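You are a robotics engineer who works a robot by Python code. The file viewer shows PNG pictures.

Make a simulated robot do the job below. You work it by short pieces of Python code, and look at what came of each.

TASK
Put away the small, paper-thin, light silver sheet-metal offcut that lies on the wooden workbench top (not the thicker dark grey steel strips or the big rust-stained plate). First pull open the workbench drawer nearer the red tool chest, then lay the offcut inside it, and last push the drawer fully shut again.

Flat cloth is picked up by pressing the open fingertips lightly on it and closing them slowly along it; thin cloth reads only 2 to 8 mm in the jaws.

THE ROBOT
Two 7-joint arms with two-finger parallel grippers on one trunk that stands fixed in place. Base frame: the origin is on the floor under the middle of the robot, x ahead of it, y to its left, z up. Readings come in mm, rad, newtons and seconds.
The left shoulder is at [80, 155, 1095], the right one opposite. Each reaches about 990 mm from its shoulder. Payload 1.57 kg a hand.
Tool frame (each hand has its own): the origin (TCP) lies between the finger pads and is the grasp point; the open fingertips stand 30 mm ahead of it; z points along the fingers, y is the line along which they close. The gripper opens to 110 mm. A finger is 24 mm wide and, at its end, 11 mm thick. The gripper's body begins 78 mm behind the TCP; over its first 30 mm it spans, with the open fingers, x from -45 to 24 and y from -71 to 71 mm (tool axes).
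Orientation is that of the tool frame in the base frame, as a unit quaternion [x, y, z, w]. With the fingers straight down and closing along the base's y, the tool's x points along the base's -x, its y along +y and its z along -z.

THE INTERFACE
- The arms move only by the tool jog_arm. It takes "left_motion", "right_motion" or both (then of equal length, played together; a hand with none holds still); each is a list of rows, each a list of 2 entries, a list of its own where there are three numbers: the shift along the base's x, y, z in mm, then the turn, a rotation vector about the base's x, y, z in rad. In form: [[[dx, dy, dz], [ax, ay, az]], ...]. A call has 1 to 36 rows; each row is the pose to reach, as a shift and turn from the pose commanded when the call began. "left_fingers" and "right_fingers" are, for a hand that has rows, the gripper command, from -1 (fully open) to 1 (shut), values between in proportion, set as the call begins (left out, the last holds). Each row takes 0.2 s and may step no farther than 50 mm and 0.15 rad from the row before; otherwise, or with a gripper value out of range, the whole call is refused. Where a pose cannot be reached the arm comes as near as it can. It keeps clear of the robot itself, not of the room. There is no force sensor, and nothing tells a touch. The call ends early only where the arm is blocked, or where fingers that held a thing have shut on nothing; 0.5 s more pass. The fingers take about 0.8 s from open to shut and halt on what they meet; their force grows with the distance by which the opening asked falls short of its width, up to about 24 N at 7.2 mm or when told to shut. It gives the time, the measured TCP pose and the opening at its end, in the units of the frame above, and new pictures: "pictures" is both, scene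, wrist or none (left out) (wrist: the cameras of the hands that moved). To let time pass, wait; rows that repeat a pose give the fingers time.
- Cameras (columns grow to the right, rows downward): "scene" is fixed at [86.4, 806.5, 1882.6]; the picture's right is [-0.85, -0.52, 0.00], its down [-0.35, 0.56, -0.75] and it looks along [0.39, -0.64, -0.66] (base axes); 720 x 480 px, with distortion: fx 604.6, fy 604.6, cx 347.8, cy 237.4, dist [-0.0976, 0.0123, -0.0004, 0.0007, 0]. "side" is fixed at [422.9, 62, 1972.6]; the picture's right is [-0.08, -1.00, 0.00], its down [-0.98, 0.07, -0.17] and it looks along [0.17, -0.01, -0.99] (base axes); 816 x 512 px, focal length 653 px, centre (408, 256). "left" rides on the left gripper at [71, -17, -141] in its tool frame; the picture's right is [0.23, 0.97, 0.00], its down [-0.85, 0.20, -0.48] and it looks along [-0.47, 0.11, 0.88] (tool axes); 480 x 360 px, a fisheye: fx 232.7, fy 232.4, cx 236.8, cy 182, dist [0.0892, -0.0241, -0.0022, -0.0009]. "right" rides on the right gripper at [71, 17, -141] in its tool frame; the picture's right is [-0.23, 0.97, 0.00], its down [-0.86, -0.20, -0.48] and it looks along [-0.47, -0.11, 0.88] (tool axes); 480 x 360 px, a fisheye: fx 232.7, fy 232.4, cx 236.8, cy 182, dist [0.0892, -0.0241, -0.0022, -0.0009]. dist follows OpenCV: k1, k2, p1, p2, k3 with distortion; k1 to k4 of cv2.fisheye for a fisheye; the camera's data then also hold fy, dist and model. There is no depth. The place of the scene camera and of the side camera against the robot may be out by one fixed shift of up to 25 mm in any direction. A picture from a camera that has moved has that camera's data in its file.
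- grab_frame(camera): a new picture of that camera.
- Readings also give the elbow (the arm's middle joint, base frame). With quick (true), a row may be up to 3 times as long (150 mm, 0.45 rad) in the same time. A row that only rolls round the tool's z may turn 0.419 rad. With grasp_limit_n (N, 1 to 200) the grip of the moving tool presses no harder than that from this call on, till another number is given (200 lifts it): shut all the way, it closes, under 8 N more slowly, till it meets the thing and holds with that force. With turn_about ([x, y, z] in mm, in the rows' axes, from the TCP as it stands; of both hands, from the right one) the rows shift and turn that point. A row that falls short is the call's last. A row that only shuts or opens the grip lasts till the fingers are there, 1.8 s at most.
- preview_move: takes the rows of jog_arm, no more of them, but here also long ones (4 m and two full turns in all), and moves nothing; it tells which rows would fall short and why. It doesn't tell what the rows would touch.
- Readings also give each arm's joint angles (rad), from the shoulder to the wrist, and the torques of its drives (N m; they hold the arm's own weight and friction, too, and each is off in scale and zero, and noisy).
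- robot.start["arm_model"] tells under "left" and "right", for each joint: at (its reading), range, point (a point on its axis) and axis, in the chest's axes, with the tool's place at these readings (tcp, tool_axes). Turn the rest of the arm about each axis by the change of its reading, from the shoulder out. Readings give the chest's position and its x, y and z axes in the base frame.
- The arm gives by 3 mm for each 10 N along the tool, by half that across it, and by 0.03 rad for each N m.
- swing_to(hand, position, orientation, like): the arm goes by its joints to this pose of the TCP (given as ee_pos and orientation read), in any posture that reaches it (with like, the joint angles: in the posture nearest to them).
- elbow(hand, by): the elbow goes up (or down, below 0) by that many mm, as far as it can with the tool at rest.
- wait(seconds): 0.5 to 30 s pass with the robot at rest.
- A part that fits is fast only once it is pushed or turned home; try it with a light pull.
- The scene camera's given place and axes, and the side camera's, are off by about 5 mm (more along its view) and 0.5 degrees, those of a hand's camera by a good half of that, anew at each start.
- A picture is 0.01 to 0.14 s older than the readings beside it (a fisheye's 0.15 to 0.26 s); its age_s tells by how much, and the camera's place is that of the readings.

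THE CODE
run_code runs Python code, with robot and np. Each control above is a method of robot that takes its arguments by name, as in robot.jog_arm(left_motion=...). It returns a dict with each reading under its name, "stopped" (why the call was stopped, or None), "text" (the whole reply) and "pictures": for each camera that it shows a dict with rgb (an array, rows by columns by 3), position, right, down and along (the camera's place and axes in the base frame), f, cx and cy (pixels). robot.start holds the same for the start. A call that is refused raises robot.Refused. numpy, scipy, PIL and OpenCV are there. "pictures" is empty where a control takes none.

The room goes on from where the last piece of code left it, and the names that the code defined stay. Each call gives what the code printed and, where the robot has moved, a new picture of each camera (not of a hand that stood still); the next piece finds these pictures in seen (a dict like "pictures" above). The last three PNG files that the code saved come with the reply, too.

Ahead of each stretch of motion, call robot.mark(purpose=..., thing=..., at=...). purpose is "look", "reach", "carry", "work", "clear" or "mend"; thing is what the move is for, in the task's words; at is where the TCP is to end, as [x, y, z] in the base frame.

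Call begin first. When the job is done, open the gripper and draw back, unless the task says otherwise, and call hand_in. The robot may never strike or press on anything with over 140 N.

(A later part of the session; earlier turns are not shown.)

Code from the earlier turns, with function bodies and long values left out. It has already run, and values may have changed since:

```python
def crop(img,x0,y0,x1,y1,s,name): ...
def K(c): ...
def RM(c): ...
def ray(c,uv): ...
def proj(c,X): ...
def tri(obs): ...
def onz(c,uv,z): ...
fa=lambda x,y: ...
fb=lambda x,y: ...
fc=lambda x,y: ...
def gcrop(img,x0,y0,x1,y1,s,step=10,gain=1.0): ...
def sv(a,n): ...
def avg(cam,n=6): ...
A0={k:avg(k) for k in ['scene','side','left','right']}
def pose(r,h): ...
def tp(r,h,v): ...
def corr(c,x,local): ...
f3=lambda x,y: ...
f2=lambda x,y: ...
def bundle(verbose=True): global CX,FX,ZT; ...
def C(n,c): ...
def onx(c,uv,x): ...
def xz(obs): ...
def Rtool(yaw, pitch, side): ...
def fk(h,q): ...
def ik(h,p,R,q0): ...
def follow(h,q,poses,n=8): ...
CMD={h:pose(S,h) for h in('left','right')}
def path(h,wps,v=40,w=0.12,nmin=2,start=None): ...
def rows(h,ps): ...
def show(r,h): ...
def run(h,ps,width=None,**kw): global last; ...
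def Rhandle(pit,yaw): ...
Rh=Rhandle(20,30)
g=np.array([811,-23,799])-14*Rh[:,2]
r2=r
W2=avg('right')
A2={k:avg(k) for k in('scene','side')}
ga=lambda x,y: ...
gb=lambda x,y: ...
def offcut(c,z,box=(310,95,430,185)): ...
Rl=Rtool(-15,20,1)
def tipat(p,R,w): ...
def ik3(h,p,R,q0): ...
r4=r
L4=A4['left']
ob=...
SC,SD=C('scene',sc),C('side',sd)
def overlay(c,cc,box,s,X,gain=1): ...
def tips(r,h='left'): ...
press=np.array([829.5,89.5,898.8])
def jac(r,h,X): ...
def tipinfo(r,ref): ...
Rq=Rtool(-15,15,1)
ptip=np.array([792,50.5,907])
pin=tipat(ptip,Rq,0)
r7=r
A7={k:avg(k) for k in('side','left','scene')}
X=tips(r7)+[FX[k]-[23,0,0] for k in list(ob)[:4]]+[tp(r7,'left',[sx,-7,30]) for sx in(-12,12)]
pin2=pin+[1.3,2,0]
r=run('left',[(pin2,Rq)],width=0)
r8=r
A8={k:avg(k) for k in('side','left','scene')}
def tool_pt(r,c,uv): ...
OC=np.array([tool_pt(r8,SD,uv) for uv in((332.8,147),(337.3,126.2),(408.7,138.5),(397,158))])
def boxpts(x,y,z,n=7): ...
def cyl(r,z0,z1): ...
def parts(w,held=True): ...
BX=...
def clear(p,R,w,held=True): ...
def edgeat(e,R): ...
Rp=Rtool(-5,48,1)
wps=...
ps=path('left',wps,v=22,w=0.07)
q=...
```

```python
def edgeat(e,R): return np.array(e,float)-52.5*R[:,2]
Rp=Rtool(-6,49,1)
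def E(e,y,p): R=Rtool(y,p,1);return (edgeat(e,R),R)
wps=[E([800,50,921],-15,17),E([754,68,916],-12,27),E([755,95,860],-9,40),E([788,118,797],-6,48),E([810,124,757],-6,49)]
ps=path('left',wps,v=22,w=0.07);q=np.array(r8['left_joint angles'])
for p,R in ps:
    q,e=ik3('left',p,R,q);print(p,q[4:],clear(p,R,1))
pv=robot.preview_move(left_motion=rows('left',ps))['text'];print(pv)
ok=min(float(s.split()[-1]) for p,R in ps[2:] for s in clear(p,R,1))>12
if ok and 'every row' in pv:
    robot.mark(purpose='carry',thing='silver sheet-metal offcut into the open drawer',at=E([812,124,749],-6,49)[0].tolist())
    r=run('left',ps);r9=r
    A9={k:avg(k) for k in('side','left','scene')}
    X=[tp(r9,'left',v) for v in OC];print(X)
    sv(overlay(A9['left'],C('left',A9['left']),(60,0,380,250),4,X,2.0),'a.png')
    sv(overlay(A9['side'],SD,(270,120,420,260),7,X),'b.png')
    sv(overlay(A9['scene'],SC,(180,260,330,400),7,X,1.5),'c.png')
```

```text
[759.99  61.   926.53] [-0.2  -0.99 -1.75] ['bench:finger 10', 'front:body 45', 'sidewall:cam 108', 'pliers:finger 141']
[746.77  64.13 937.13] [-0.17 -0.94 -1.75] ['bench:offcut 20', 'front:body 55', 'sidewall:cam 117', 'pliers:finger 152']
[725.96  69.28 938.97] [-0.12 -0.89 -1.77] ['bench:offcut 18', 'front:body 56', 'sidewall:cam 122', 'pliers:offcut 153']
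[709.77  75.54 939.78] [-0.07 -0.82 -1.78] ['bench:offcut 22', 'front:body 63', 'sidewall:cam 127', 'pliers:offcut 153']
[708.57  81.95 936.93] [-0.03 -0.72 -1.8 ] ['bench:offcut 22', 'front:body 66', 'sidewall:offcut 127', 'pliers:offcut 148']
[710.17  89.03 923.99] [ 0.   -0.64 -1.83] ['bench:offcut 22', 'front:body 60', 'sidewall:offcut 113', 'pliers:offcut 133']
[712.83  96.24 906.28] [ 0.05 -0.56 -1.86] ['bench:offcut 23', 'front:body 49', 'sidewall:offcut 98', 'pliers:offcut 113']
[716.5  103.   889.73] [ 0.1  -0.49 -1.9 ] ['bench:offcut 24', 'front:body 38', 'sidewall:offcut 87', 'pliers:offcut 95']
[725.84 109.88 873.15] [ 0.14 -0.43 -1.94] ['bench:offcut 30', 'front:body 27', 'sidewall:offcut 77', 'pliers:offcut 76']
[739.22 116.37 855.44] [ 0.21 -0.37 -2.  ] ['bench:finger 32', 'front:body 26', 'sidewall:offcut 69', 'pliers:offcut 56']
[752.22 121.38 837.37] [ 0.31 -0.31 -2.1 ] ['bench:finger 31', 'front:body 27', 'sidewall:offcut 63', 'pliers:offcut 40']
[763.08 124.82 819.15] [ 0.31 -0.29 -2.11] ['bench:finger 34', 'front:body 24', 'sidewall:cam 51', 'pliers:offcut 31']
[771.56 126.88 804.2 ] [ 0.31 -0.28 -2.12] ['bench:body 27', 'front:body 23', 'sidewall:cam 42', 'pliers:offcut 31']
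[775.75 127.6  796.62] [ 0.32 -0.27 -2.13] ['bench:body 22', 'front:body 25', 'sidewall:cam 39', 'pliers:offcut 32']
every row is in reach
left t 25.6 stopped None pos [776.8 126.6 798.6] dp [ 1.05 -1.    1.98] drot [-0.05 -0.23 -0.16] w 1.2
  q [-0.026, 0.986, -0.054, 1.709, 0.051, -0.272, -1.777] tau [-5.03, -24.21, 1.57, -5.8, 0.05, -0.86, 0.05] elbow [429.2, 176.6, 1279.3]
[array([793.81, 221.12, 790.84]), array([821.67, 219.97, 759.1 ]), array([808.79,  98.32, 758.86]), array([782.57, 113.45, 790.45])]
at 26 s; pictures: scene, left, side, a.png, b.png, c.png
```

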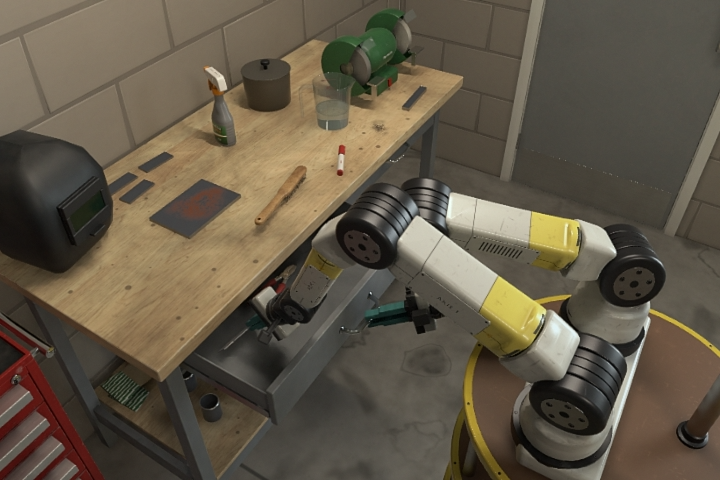

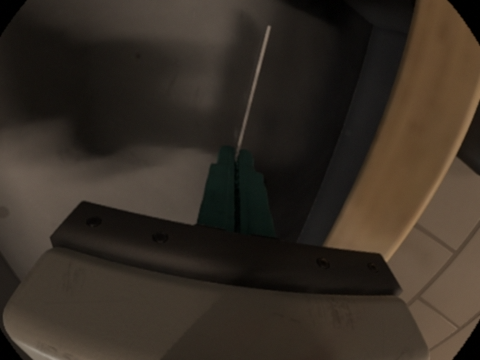

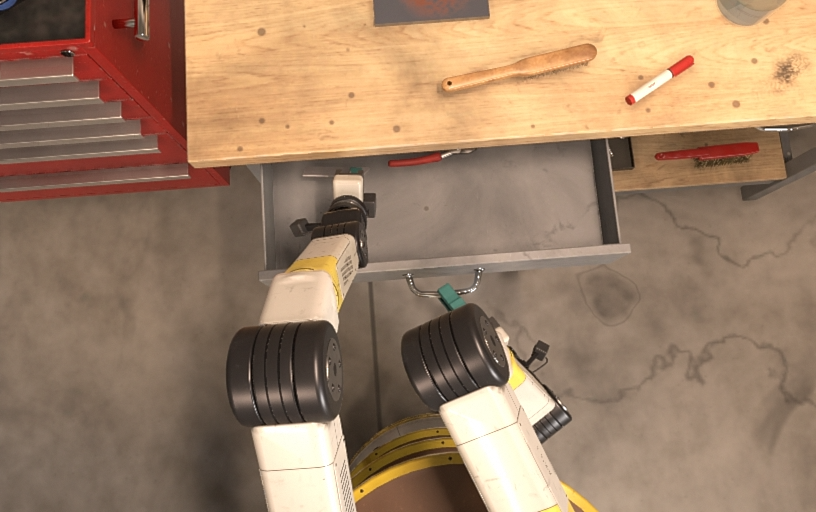

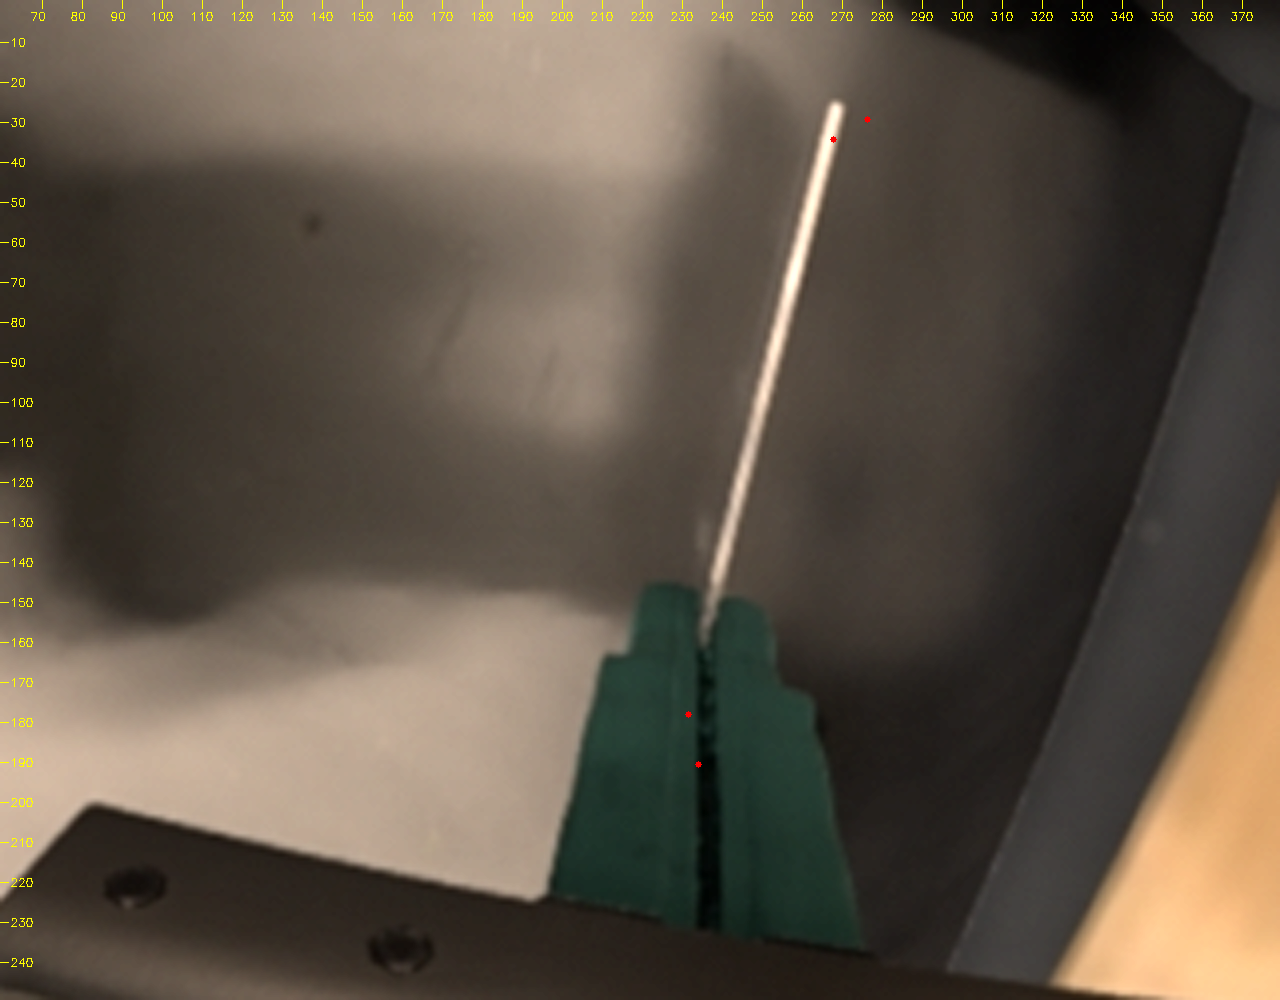

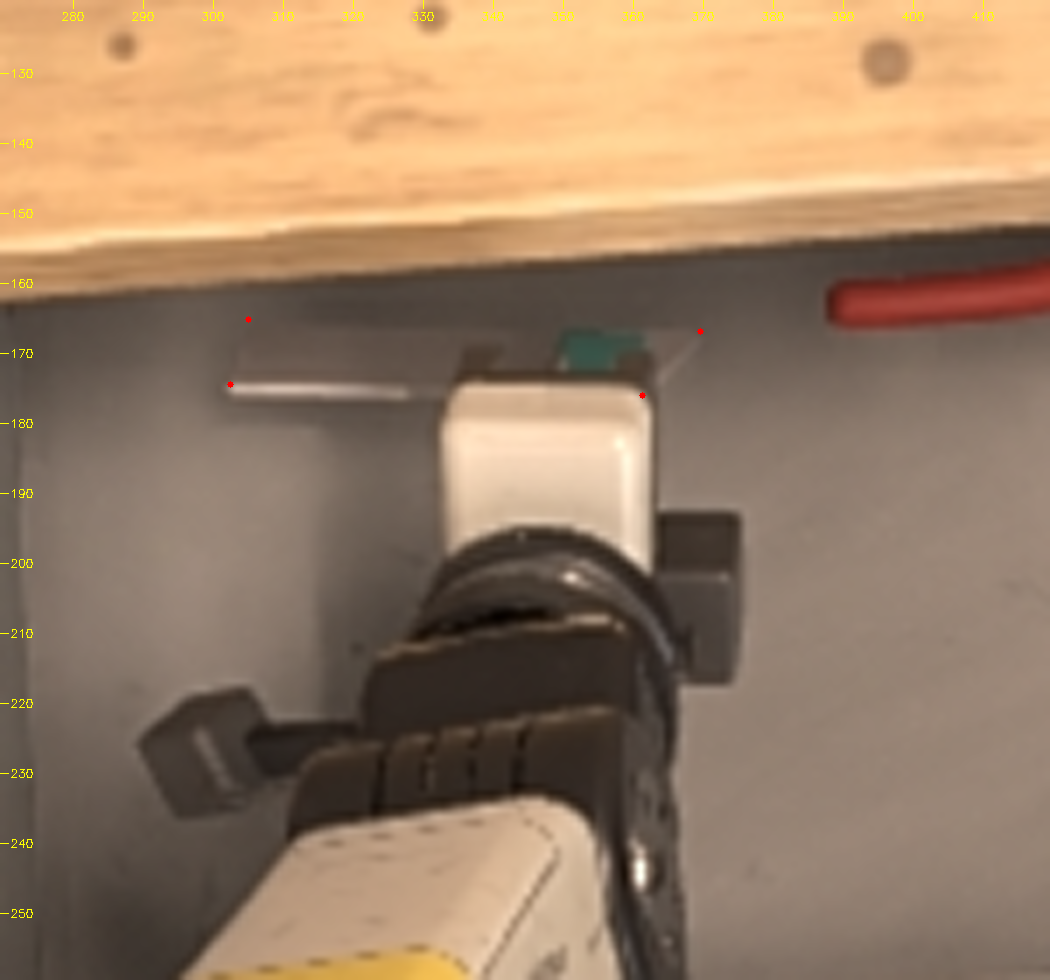

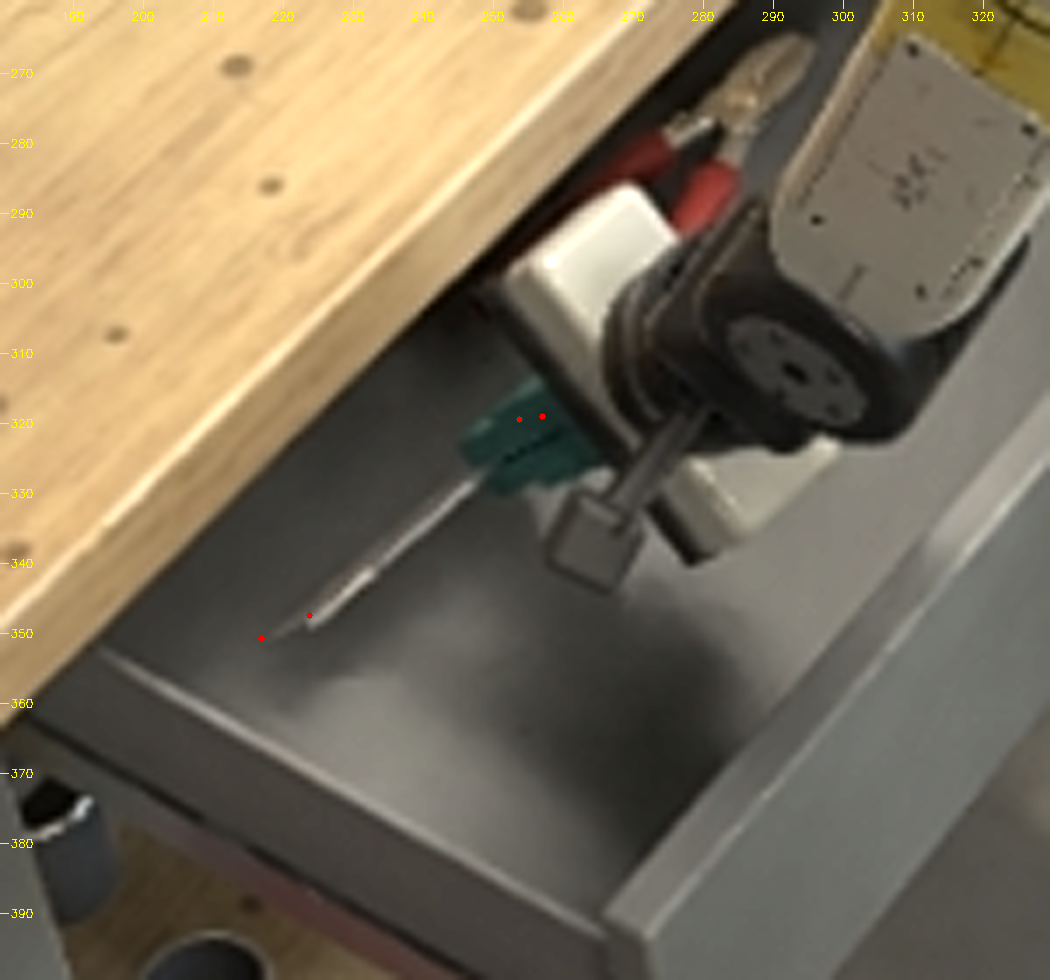

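```python
W=C('left',A9['left'])
fl=tri([(SD,ga(423,397)),(W,(137.5,55.5)),(SC,gb(459,735))]);print(fl,tri([(SD,ga(739,384)),(W,(3,212)),(SC,gb(666,520))]))
zf=fl[0][2]
e=np.array([811,124,zf-0.7]);pl=edgeat(e,Rp);print(pl,clear(pl,Rp,18))
if 745<zf<753:
    r=run('left',[((CMD['left'][0]*0.4+pl*0.6),Rp),(pl,Rp)]);r10=r;tipinfo(r10,r9)
    print([tp(r10,'left',v) for v in OC])
    r=run('left',[(pl,Rp)],width=17);r11=r
    A11={k:avg(k) for k in('side','left','scene')}
    sv(gcrop(A11['scene']['rgb'],180,260,330,400,7,gain=1.7),'c.png')
```

```text
(array([730.46, 197.15, 749.56]), [array([-0.3,  0.1]), array([0.3, 1.5]), array([-0.1,  0.1])]) (array([681.57,  53.67, 783.68]), [array([-28.2,  20.3]), array([105.2,  81.6]), array([ 0.7, 12. ])])
[776.75 127.6  788.48] ['bench:body 21', 'front:body 26', 'sidewall:cam 37', 'pliers:offcut 32']
left t 26.4 stopped None pos [776.8 128.2 790.1] dp [0.05 0.6  1.62] drot [-0.05 -0.23 -0.16] w 1.2
  q [-0.017, 1.004, -0.051, 1.702, 0.042, -0.283, -1.775] tau [-4.04, -24.28, 1.99, -5.59, -0.09, -0.9, 0.03] elbow [430.4, 179.0, 1272.9]
tip [796.91 126.02 767.94] dtau [ 0.99 -0.07  0.42  0.21 -0.14 -0.04 -0.02] per N up [ 0.11  0.71 -0.08  0.36  0.01  0.18 -0.  ]
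[array([793.81, 222.72, 782.34]), array([821.67, 221.57, 750.6 ]), array([808.79,  99.92, 750.36]), array([782.57, 115.05, 781.95])]
left t 27.1 stopped None pos [777.  127.8 790. ] dp [0.25 0.2  1.52] drot [-0.07 -0.2  -0.08] w 17.1
  q [-0.017, 1.004, -0.051, 1.702, 0.042, -0.281, -1.773] tau [-4.87, -24.2, 1.61, -5.37, 0.03, -0.85, 0.07] elbow [433.4, 180.3, 1270.9]
at 28 s; pictures: scene, left, side, c.png
```

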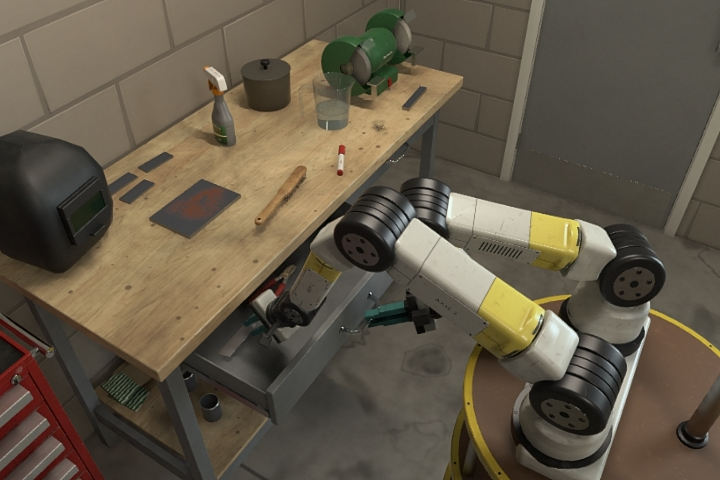

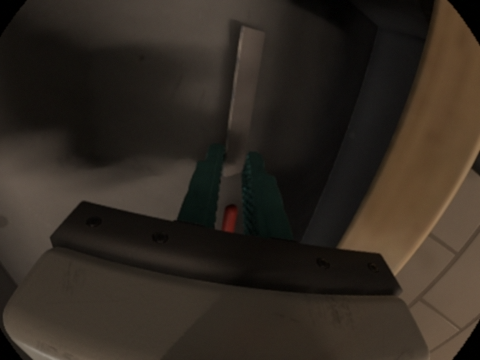

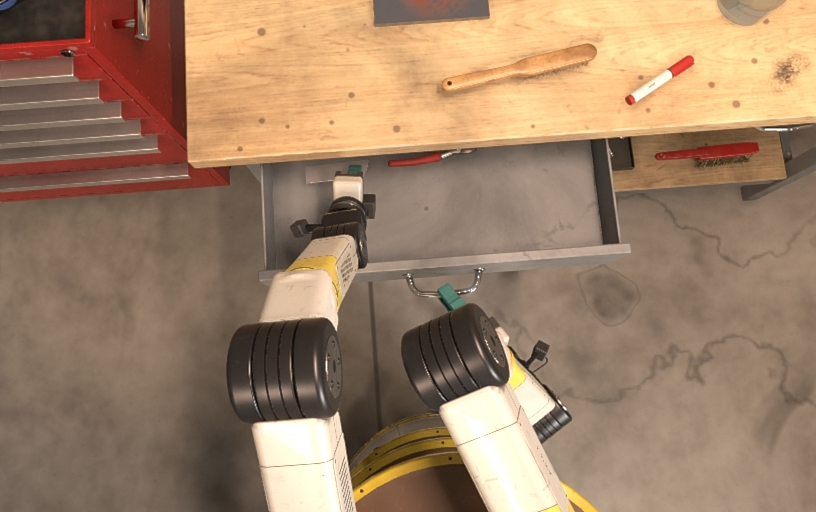

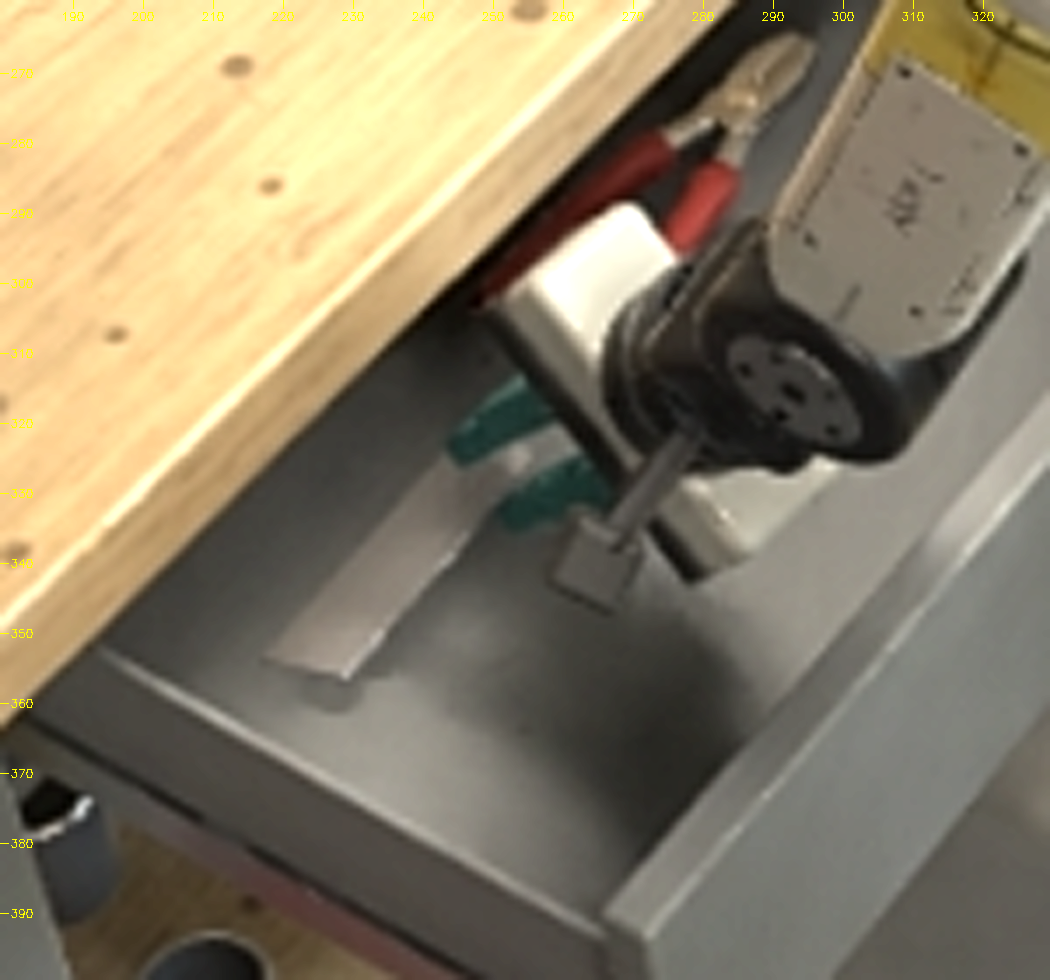

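```python
t0=pl+30*Rp[:,2]
def T(d,y,p): R=Rtool(y,p,1);return (t0+np.array(d,float)-30*R[:,2],R)
ps=[T([-4,0,0],-6,49.5),T([-10,0.5,0],-6,50),T([-16,1,0.5],-6,51),T([-23,2,4],-6,51.5)]
ps+=path('left',[T([-58,8,70],-6,49),T([-100,45,170],-6,38),T([-125,85,225],-6,30)],v=32,w=0.08,start=ps[-1])
q=np.array(r11['left_joint angles'])
for p,R in ps:
    q,e_=ik3('left',p,R,q);print(p,q[4:],clear(p,R,17,False))
pv=robot.preview_move(left_motion=rows('left',ps))['text'];print(pv)
ok=min(float(s.split()[-1]) for p,R in ps for s in clear(p,R,17,False))>10
if ok and 'every row' in pv:
    robot.mark(purpose='clear',thing='silver sheet-metal offcut laid in the drawer',at=ps[-1][0].tolist())
    r=run('left',ps);r12=r
    A12={k:avg(k) for k in('side','left','scene','right')}
    sv(gcrop(A12['scene']['rgb'],180,260,330,400,7,gain=1.7),'c.png')
    sv(gcrop(A12['side']['rgb'],250,110,500,310,5,20),'b.png')
    show(r,'right')
```

```text
[772.94 127.58 788.65] [ 0.06 -0.26 -1.79] ['bench:body 24', 'front:body 23', 'sidewall:cam 37', 'pliers:finger 41']
[767.14 128.06 788.82] [ 0.07 -0.26 -1.8 ] ['bench:body 29', 'front:body 17', 'sidewall:cam 37', 'pliers:finger 42']
[761.54 128.52 789.66] [ 0.09 -0.25 -1.82] ['bench:body 33', 'front:body 13', 'sidewall:cam 37', 'pliers:finger 42']
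[754.75 129.5  793.32] [ 0.09 -0.24 -1.82] ['bench:body 39', 'front:body 8', 'sidewall:cam 38', 'pliers:finger 45']
[747.22 129.82 806.37] [ 0.09 -0.26 -1.82] ['bench:finger 46', 'front:body 10', 'sidewall:cam 43', 'pliers:finger 52']
[732.67 132.07 832.33] [ 0.08 -0.28 -1.81] ['bench:finger 43', 'front:body 13', 'sidewall:cam 59', 'pliers:finger 74']
[718.97 135.54 858.06] [ 0.07 -0.3  -1.8 ] ['bench:finger 43', 'front:body 21', 'sidewall:cam 78', 'pliers:finger 100']
[706.19 141.46 883.89] [ 0.01 -0.36 -1.76] ['bench:finger 53', 'front:body 42', 'sidewall:cam 96', 'pliers:finger 127']
[694.07 150.98 909.75] [-0.04 -0.41 -1.73] ['bench:finger 65', 'front:body 62', 'sidewall:cam 115', 'pliers:finger 155']
[682.31 162.75 934.91] [-0.1  -0.46 -1.69] ['bench:finger 82', 'front:finger 78', 'sidewall:finger 119', 'pliers:finger 184']
[670.61 175.48 958.62] [-0.16 -0.51 -1.66] ['bench:finger 104', 'front:finger 91', 'sidewall:finger 121', 'pliers:finger 213']
[659.05 190.98 980.83] [-0.24 -0.57 -1.62] ['bench:finger 127', 'front:finger 106', 'sidewall:finger 126', 'pliers:finger 241']
[649.97 205.53 997.69] [-0.3  -0.61 -1.59] ['bench:finger 144', 'front:finger 120', 'sidewall:finger 133', 'pliers:finger 265']
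[ 645.48  213.26 1005.84] [-0.34 -0.64 -1.58] ['bench:finger 151', 'front:finger 126', 'sidewall:finger 137', 'pliers:finger 276']
every row is in reach
at 28 s; pictures: scene, side
```

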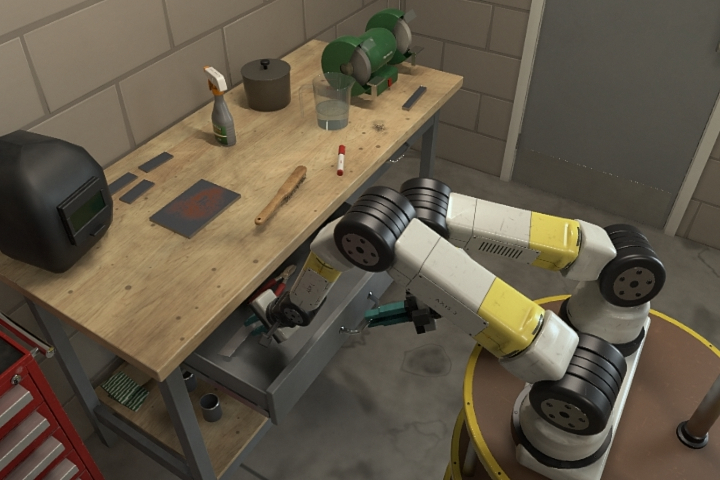

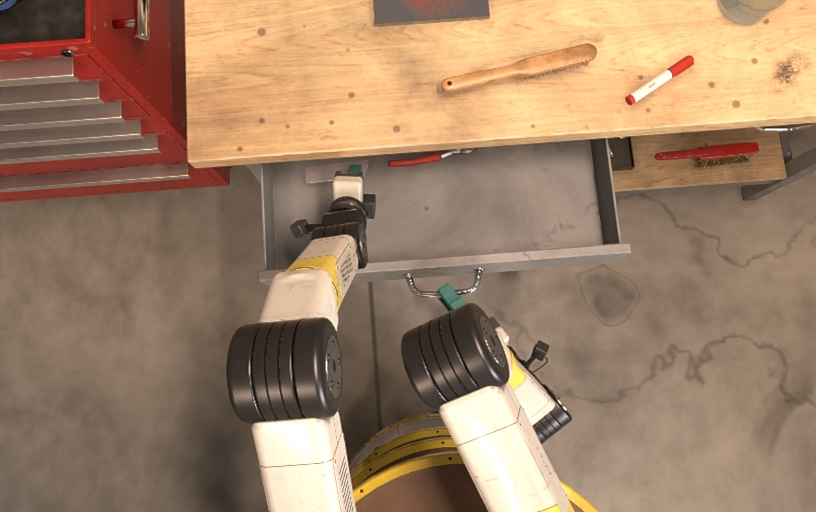

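```python
ps=[T([-4,0,0],-6,49.7),T([-10,0.5,0],-6,51),T([-16,1,0.5],-6,52),T([-22,2,4],-6,53)]
ps+=path('left',[T([-48,8,70],-6,49),T([-92,40,180],-6,39)],v=32,w=0.08,start=ps[-1])
q=np.array(r11['left_joint angles'])
for p,R in ps:
    q,e_=ik3('left',p,R,q);print(p,q[4:],clear(p,R,17,False))
pv=robot.preview_move(left_motion=rows('left',ps))['text'];print(pv)
ok=min(float(s.split()[-1]) for p,R in ps for s in clear(p,R,17,False))>10
if ok and 'every row' in pv:
    robot.mark(purpose='clear',thing='silver sheet-metal offcut laid in the drawer',at=ps[-1][0].tolist())
    r=run('left',ps);r12=r
    A12={k:avg(k) for k in('side','left','scene','right')}
    sv(gcrop(A12['scene']['rgb'],180,260,330,400,7,gain=1.7),'c.png')
    sv(gcrop(A12['side']['rgb'],250,110,500,310,5,20),'b.png')
    show(r,'right')
```

```text
[773.02 127.57 788.72] [ 0.07 -0.25 -1.8 ] ['bench:body 24', 'front:body 23', 'sidewall:cam 37', 'pliers:finger 41']
[767.54 128.02 789.16] [ 0.09 -0.23 -1.82] ['bench:body 27', 'front:body 19', 'sidewall:cam 38', 'pliers:finger 42']
[761.95 128.47 789.98] [ 0.12 -0.22 -1.84] ['bench:body 31', 'front:body 15', 'sidewall:cam 38', 'pliers:finger 42']
[756.36 129.43 793.8 ] [ 0.14 -0.2  -1.87] ['bench:body 35', 'front:body 13', 'sidewall:cam 39', 'pliers:finger 45']
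[750.79 129.98 807.05] [ 0.13 -0.21 -1.85] ['bench:body 42', 'front:body 15', 'sidewall:cam 45', 'pliers:finger 51']
[739.62 132.34 833.33] [ 0.1  -0.25 -1.83] ['bench:finger 36', 'front:body 20', 'sidewall:cam 61', 'pliers:finger 72']
[728.42 135.71 859.23] [ 0.07 -0.28 -1.8 ] ['bench:finger 34', 'front:body 26', 'sidewall:cam 79', 'pliers:finger 96']
[717.2  140.48 884.79] [ 0.03 -0.32 -1.77] ['bench:finger 42', 'front:body 43', 'sidewall:cam 98', 'pliers:finger 121']
[705.95 147.26 910.1 ] [-0.02 -0.36 -1.74] ['bench:finger 53', 'front:body 64', 'sidewall:cam 116', 'pliers:finger 148']
[694.69 155.8  935.12] [-0.06 -0.39 -1.71] ['bench:finger 70', 'front:body 85', 'sidewall:finger 125', 'pliers:finger 175']
[685.65 163.71 954.91] [-0.1  -0.42 -1.69] ['bench:finger 89', 'front:finger 96', 'sidewall:finger 128', 'pliers:finger 198']
[681.13 167.98 964.72] [-0.13 -0.43 -1.67] ['bench:finger 98', 'front:finger 101', 'sidewall:finger 130', 'pliers:finger 209']
every row is in reach
left t 30.6 stopped None pos [681.3 168.9 965.1] dp [0.17 0.92 0.38] drot [-0.14  0.02  0.27] w 17.0
  q [0.11, 0.504, 0.047, 2.182, -0.04, -0.431, -1.784] tau [-4.17, -17.52, 2.67, -5.48, -0.23, -0.91, 0.1] elbow [301.4, 228.7, 1411.6]
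right t 30.6 stopped None pos [538.1 -30.9 805.4] dp [-1.51 -0.9   2.25] drot [ 0.37  0.27 -0.27] w 11.6
  q [-0.485, 1.337, -0.52, 2.421, -0.316, -1.864, -1.194] tau [-3.18, -17.69, -2.02, 0.2, -0.44, -5.16, -0.07] elbow [433.3, -2.4, 1179.7]
at 31 s; pictures: scene, left, side, c.png, b.png
```

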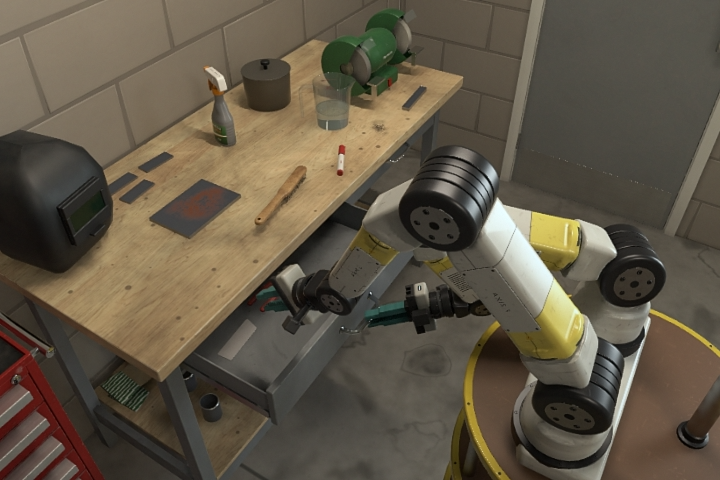

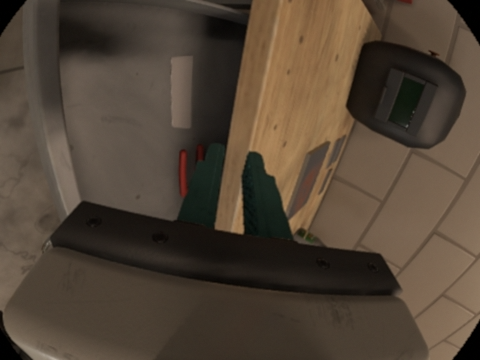

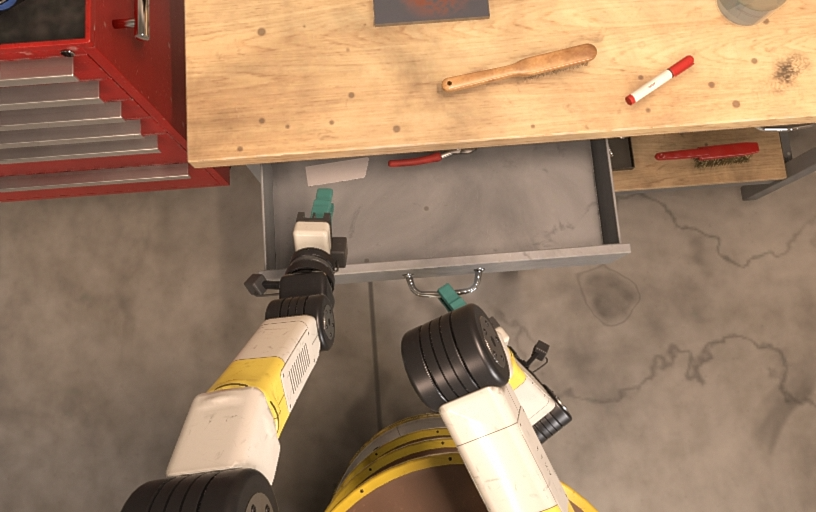

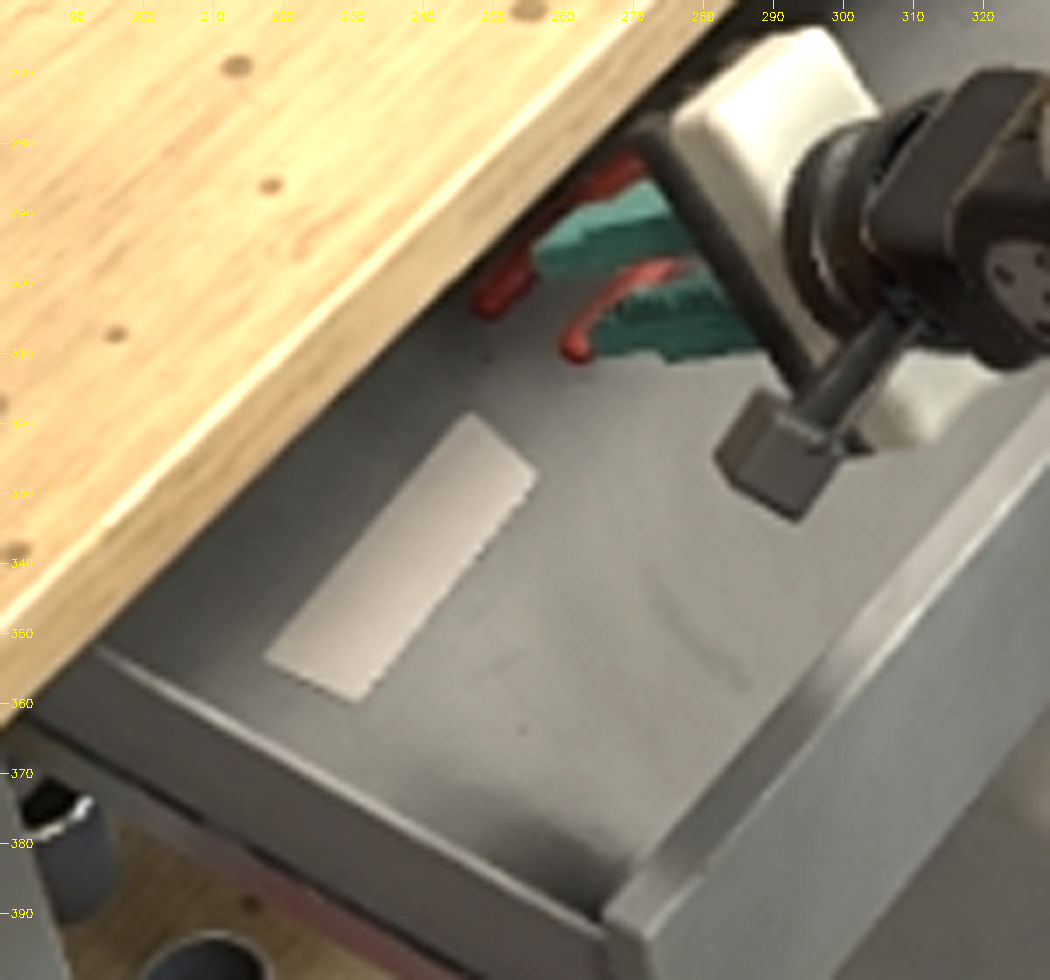

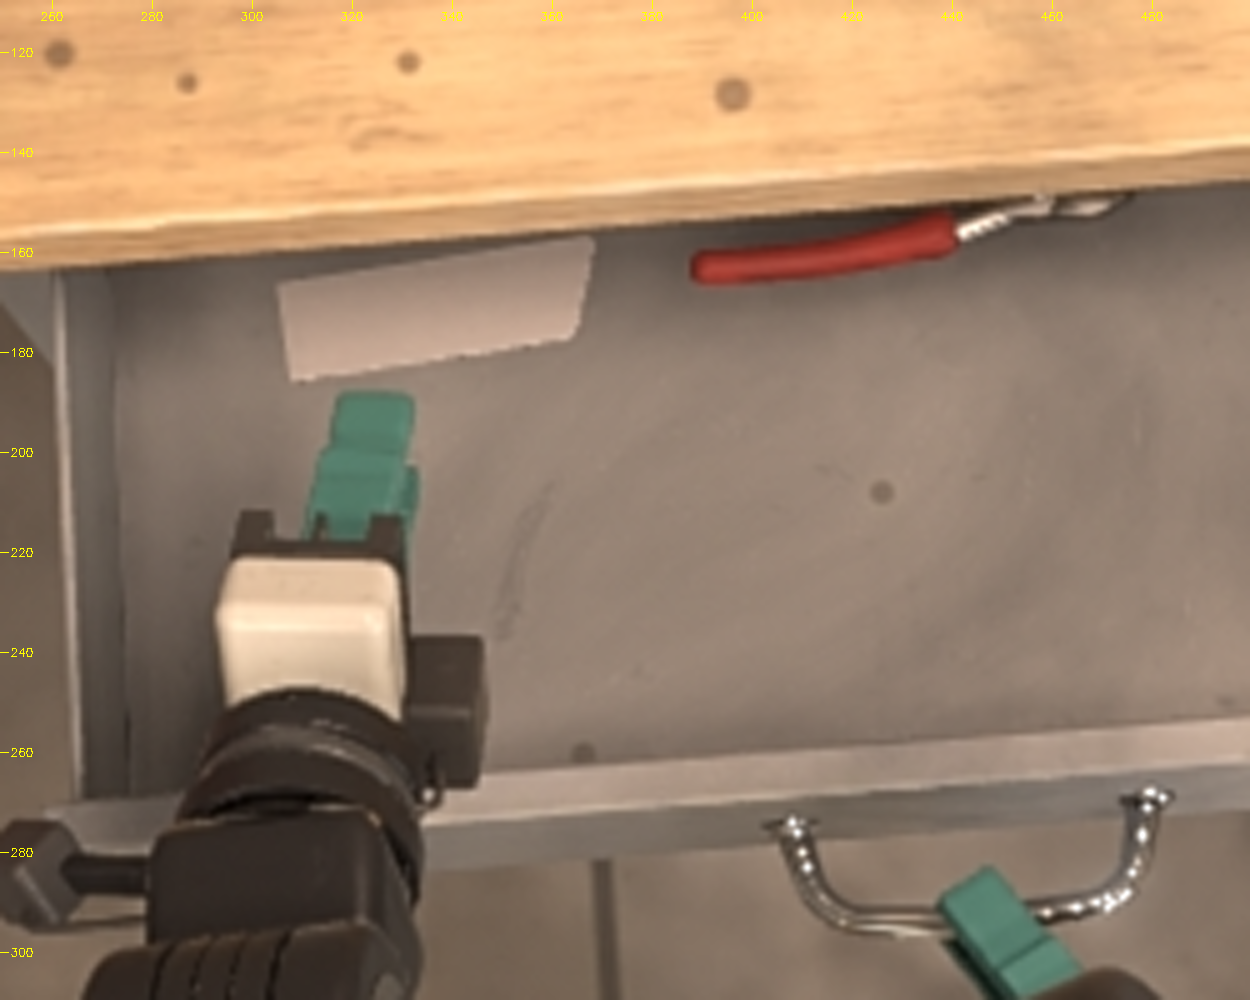

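```python
g_shut=g+[3,0,0]
ps=path('right',[(g-[12,0,0],Rh)],v=22)+[(g-[4,0,0],Rh),(g+[1,0,0],Rh),(g_shut,Rh)]
pv=robot.preview_move(right_motion=rows('right',ps))['text'];print(pv)
if 'every row' in pv:
    robot.mark(purpose='work',thing='workbench drawer nearer the red tool chest (push fully shut)',at=g_shut.tolist())
    r=run('right',ps);r13=r
    print('dtau',np.array(r['right_joint torques'])-r2['right_joint torques'],'per N push',jac(r,'right',tp(r,'right',[0,0,14]))[:,0]/1000)
    A13={k:avg(k) for k in('side','scene','right')}
    sv(np.hstack([gcrop(W2['rgb'],100,0,360,240,3,20,1.6),gcrop(A13['right']['rgb'],100,0,360,240,3,20,1.6)]),'a.png')
    sv(np.vstack([gcrop(A2['side']['rgb'],380,135,500,185,9),gcrop(A13['side']['rgb'],380,135,500,185,9)]),'b.png')
```

```text
every row is in reach
right t 34.0 stopped None pos [797.3 -30.5 804.5] dp [-5.31 -0.5   1.35] drot [ 0.45  0.22 -0.24] w 11.6
  q [-0.386, 1.335, -0.616, 1.648, -0.463, -1.218, -0.859] tau [-2.58, -21.81, -3.26, -6.39, 1.58, -1.88, -0.03] elbow [445.2, -40.6, 1177.6]
dtau [-0.99 -1.84 -0.43 -2.12  0.67  0.04 -0.12] per N push [ 0.08 -0.29 -0.13 -0.32  0.14  0.01 -0.  ]
at 34 s; pictures: scene, right, side, a.png, b.png
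```

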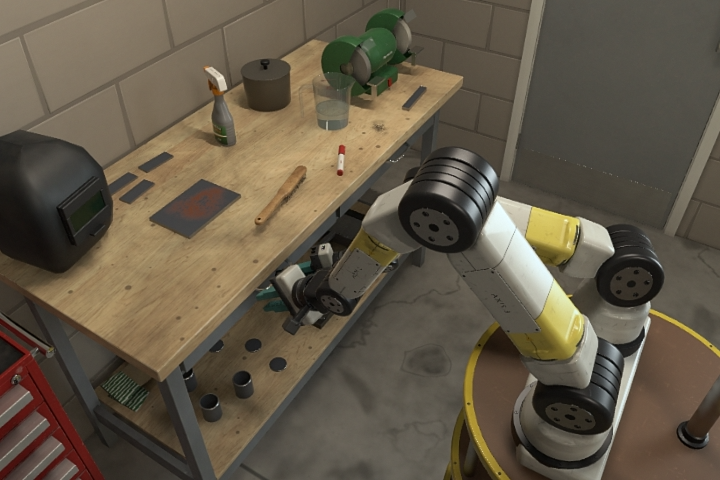

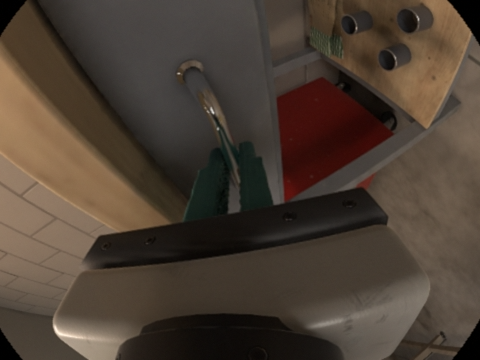

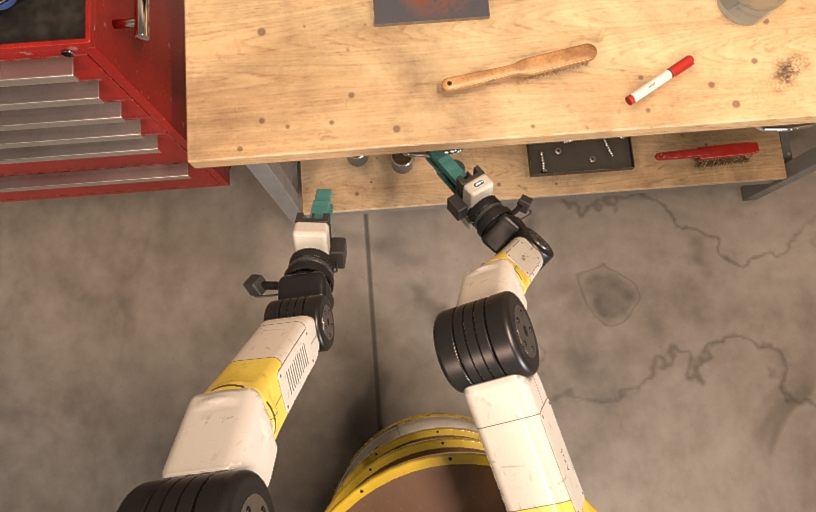

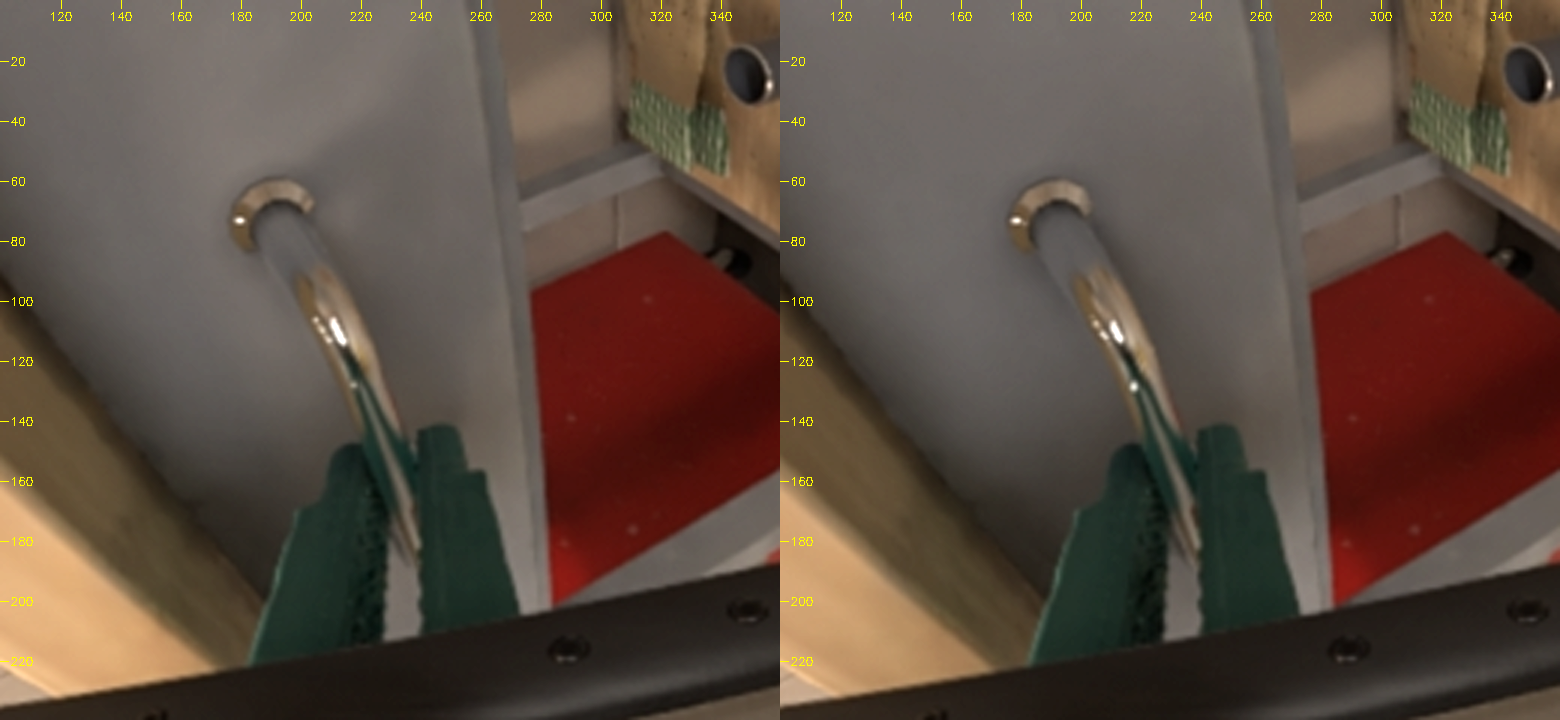

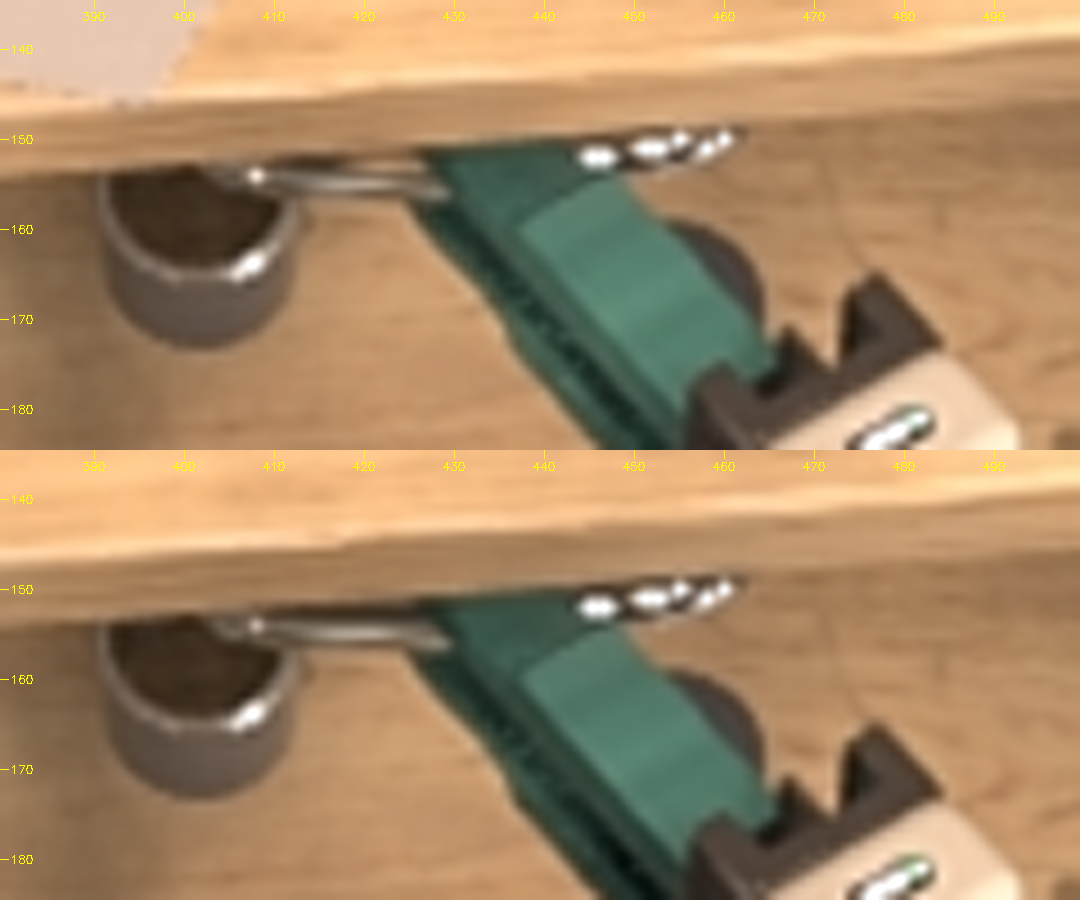

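```python
back=g-130*Rh[:,2]
robot.mark(purpose='clear',thing='handle of the shut workbench drawer',at=back.tolist())
r=run('right',[(g_shut,Rh)],width=42)
pr=path('right',[(back,Rh)],v=32)
pL,RL=CMD['left'];fr=[np.linalg.norm(p-g_shut)/np.linalg.norm(back-g_shut) for p,_ in pr]
pl_=[(pL+f*np.array([-30,25,35]),RL) for f in fr]
r=robot.jog_arm(right_motion=rows('right',pr),left_motion=rows('left',pl_),left_fingers=-1)
CMD['right']=pr[-1];CMD['left']=pl_[-1];show(r,'right');show(r,'left')
A14={k:avg(k) for k in('side','scene')}
sv(np.vstack([gcrop(A0['side']['rgb'],320,105,500,175,7),gcrop(A14['side']['rgb'],320,105,500,175,7)]),'a.png')
sv(np.hstack([gcrop(A0['scene']['rgb'],0,0,480,480,2,40),gcrop(A14['scene']['rgb'],0,0,480,480,2,40)]),'b.png')
```

```text
right t 35.1 stopped None pos [799.7 -31.8 804.8] dp [-2.91 -1.8   1.65] drot [-0.17  0.03  0.09] w 42.5
  q [-0.384, 1.339, -0.62, 1.637, -0.468, -1.216, -0.862] tau [-2.24, -19.84, -3.33, -2.79, 0.8, -1.73, 0.11] elbow [448.5, -38.3, 1172.3]
right t 36.7 stopped None pos [691.9 -94.5 844. ] dp [-1.91  0.5   2.35] drot [-0.17  0.03  0.09] w 42.5
  q [-0.375, 1.201, -0.695, 2.051, -0.553, -1.511, -0.969] tau [-1.93, -16.83, -3.07, -1.71, 0.57, -1.79, 0.22] elbow [436.5, -59.9, 1224.3]
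left t 36.7 stopped None pos [ 651.   194.2 1000.3] dp [-0.13  1.22  0.58] drot [-0.05  0.38  0.13] w 109.9
  q [0.202, 0.37, 0.091, 2.255, -0.141, -0.367, -1.728] tau [-2.75, -16.02, 2.9, -6.08, -0.14, -0.84, 0.1] elbow [256.5, 243.2, 1437.7]
at 37 s; pictures: scene, right, left, side, a.png, b.png
```

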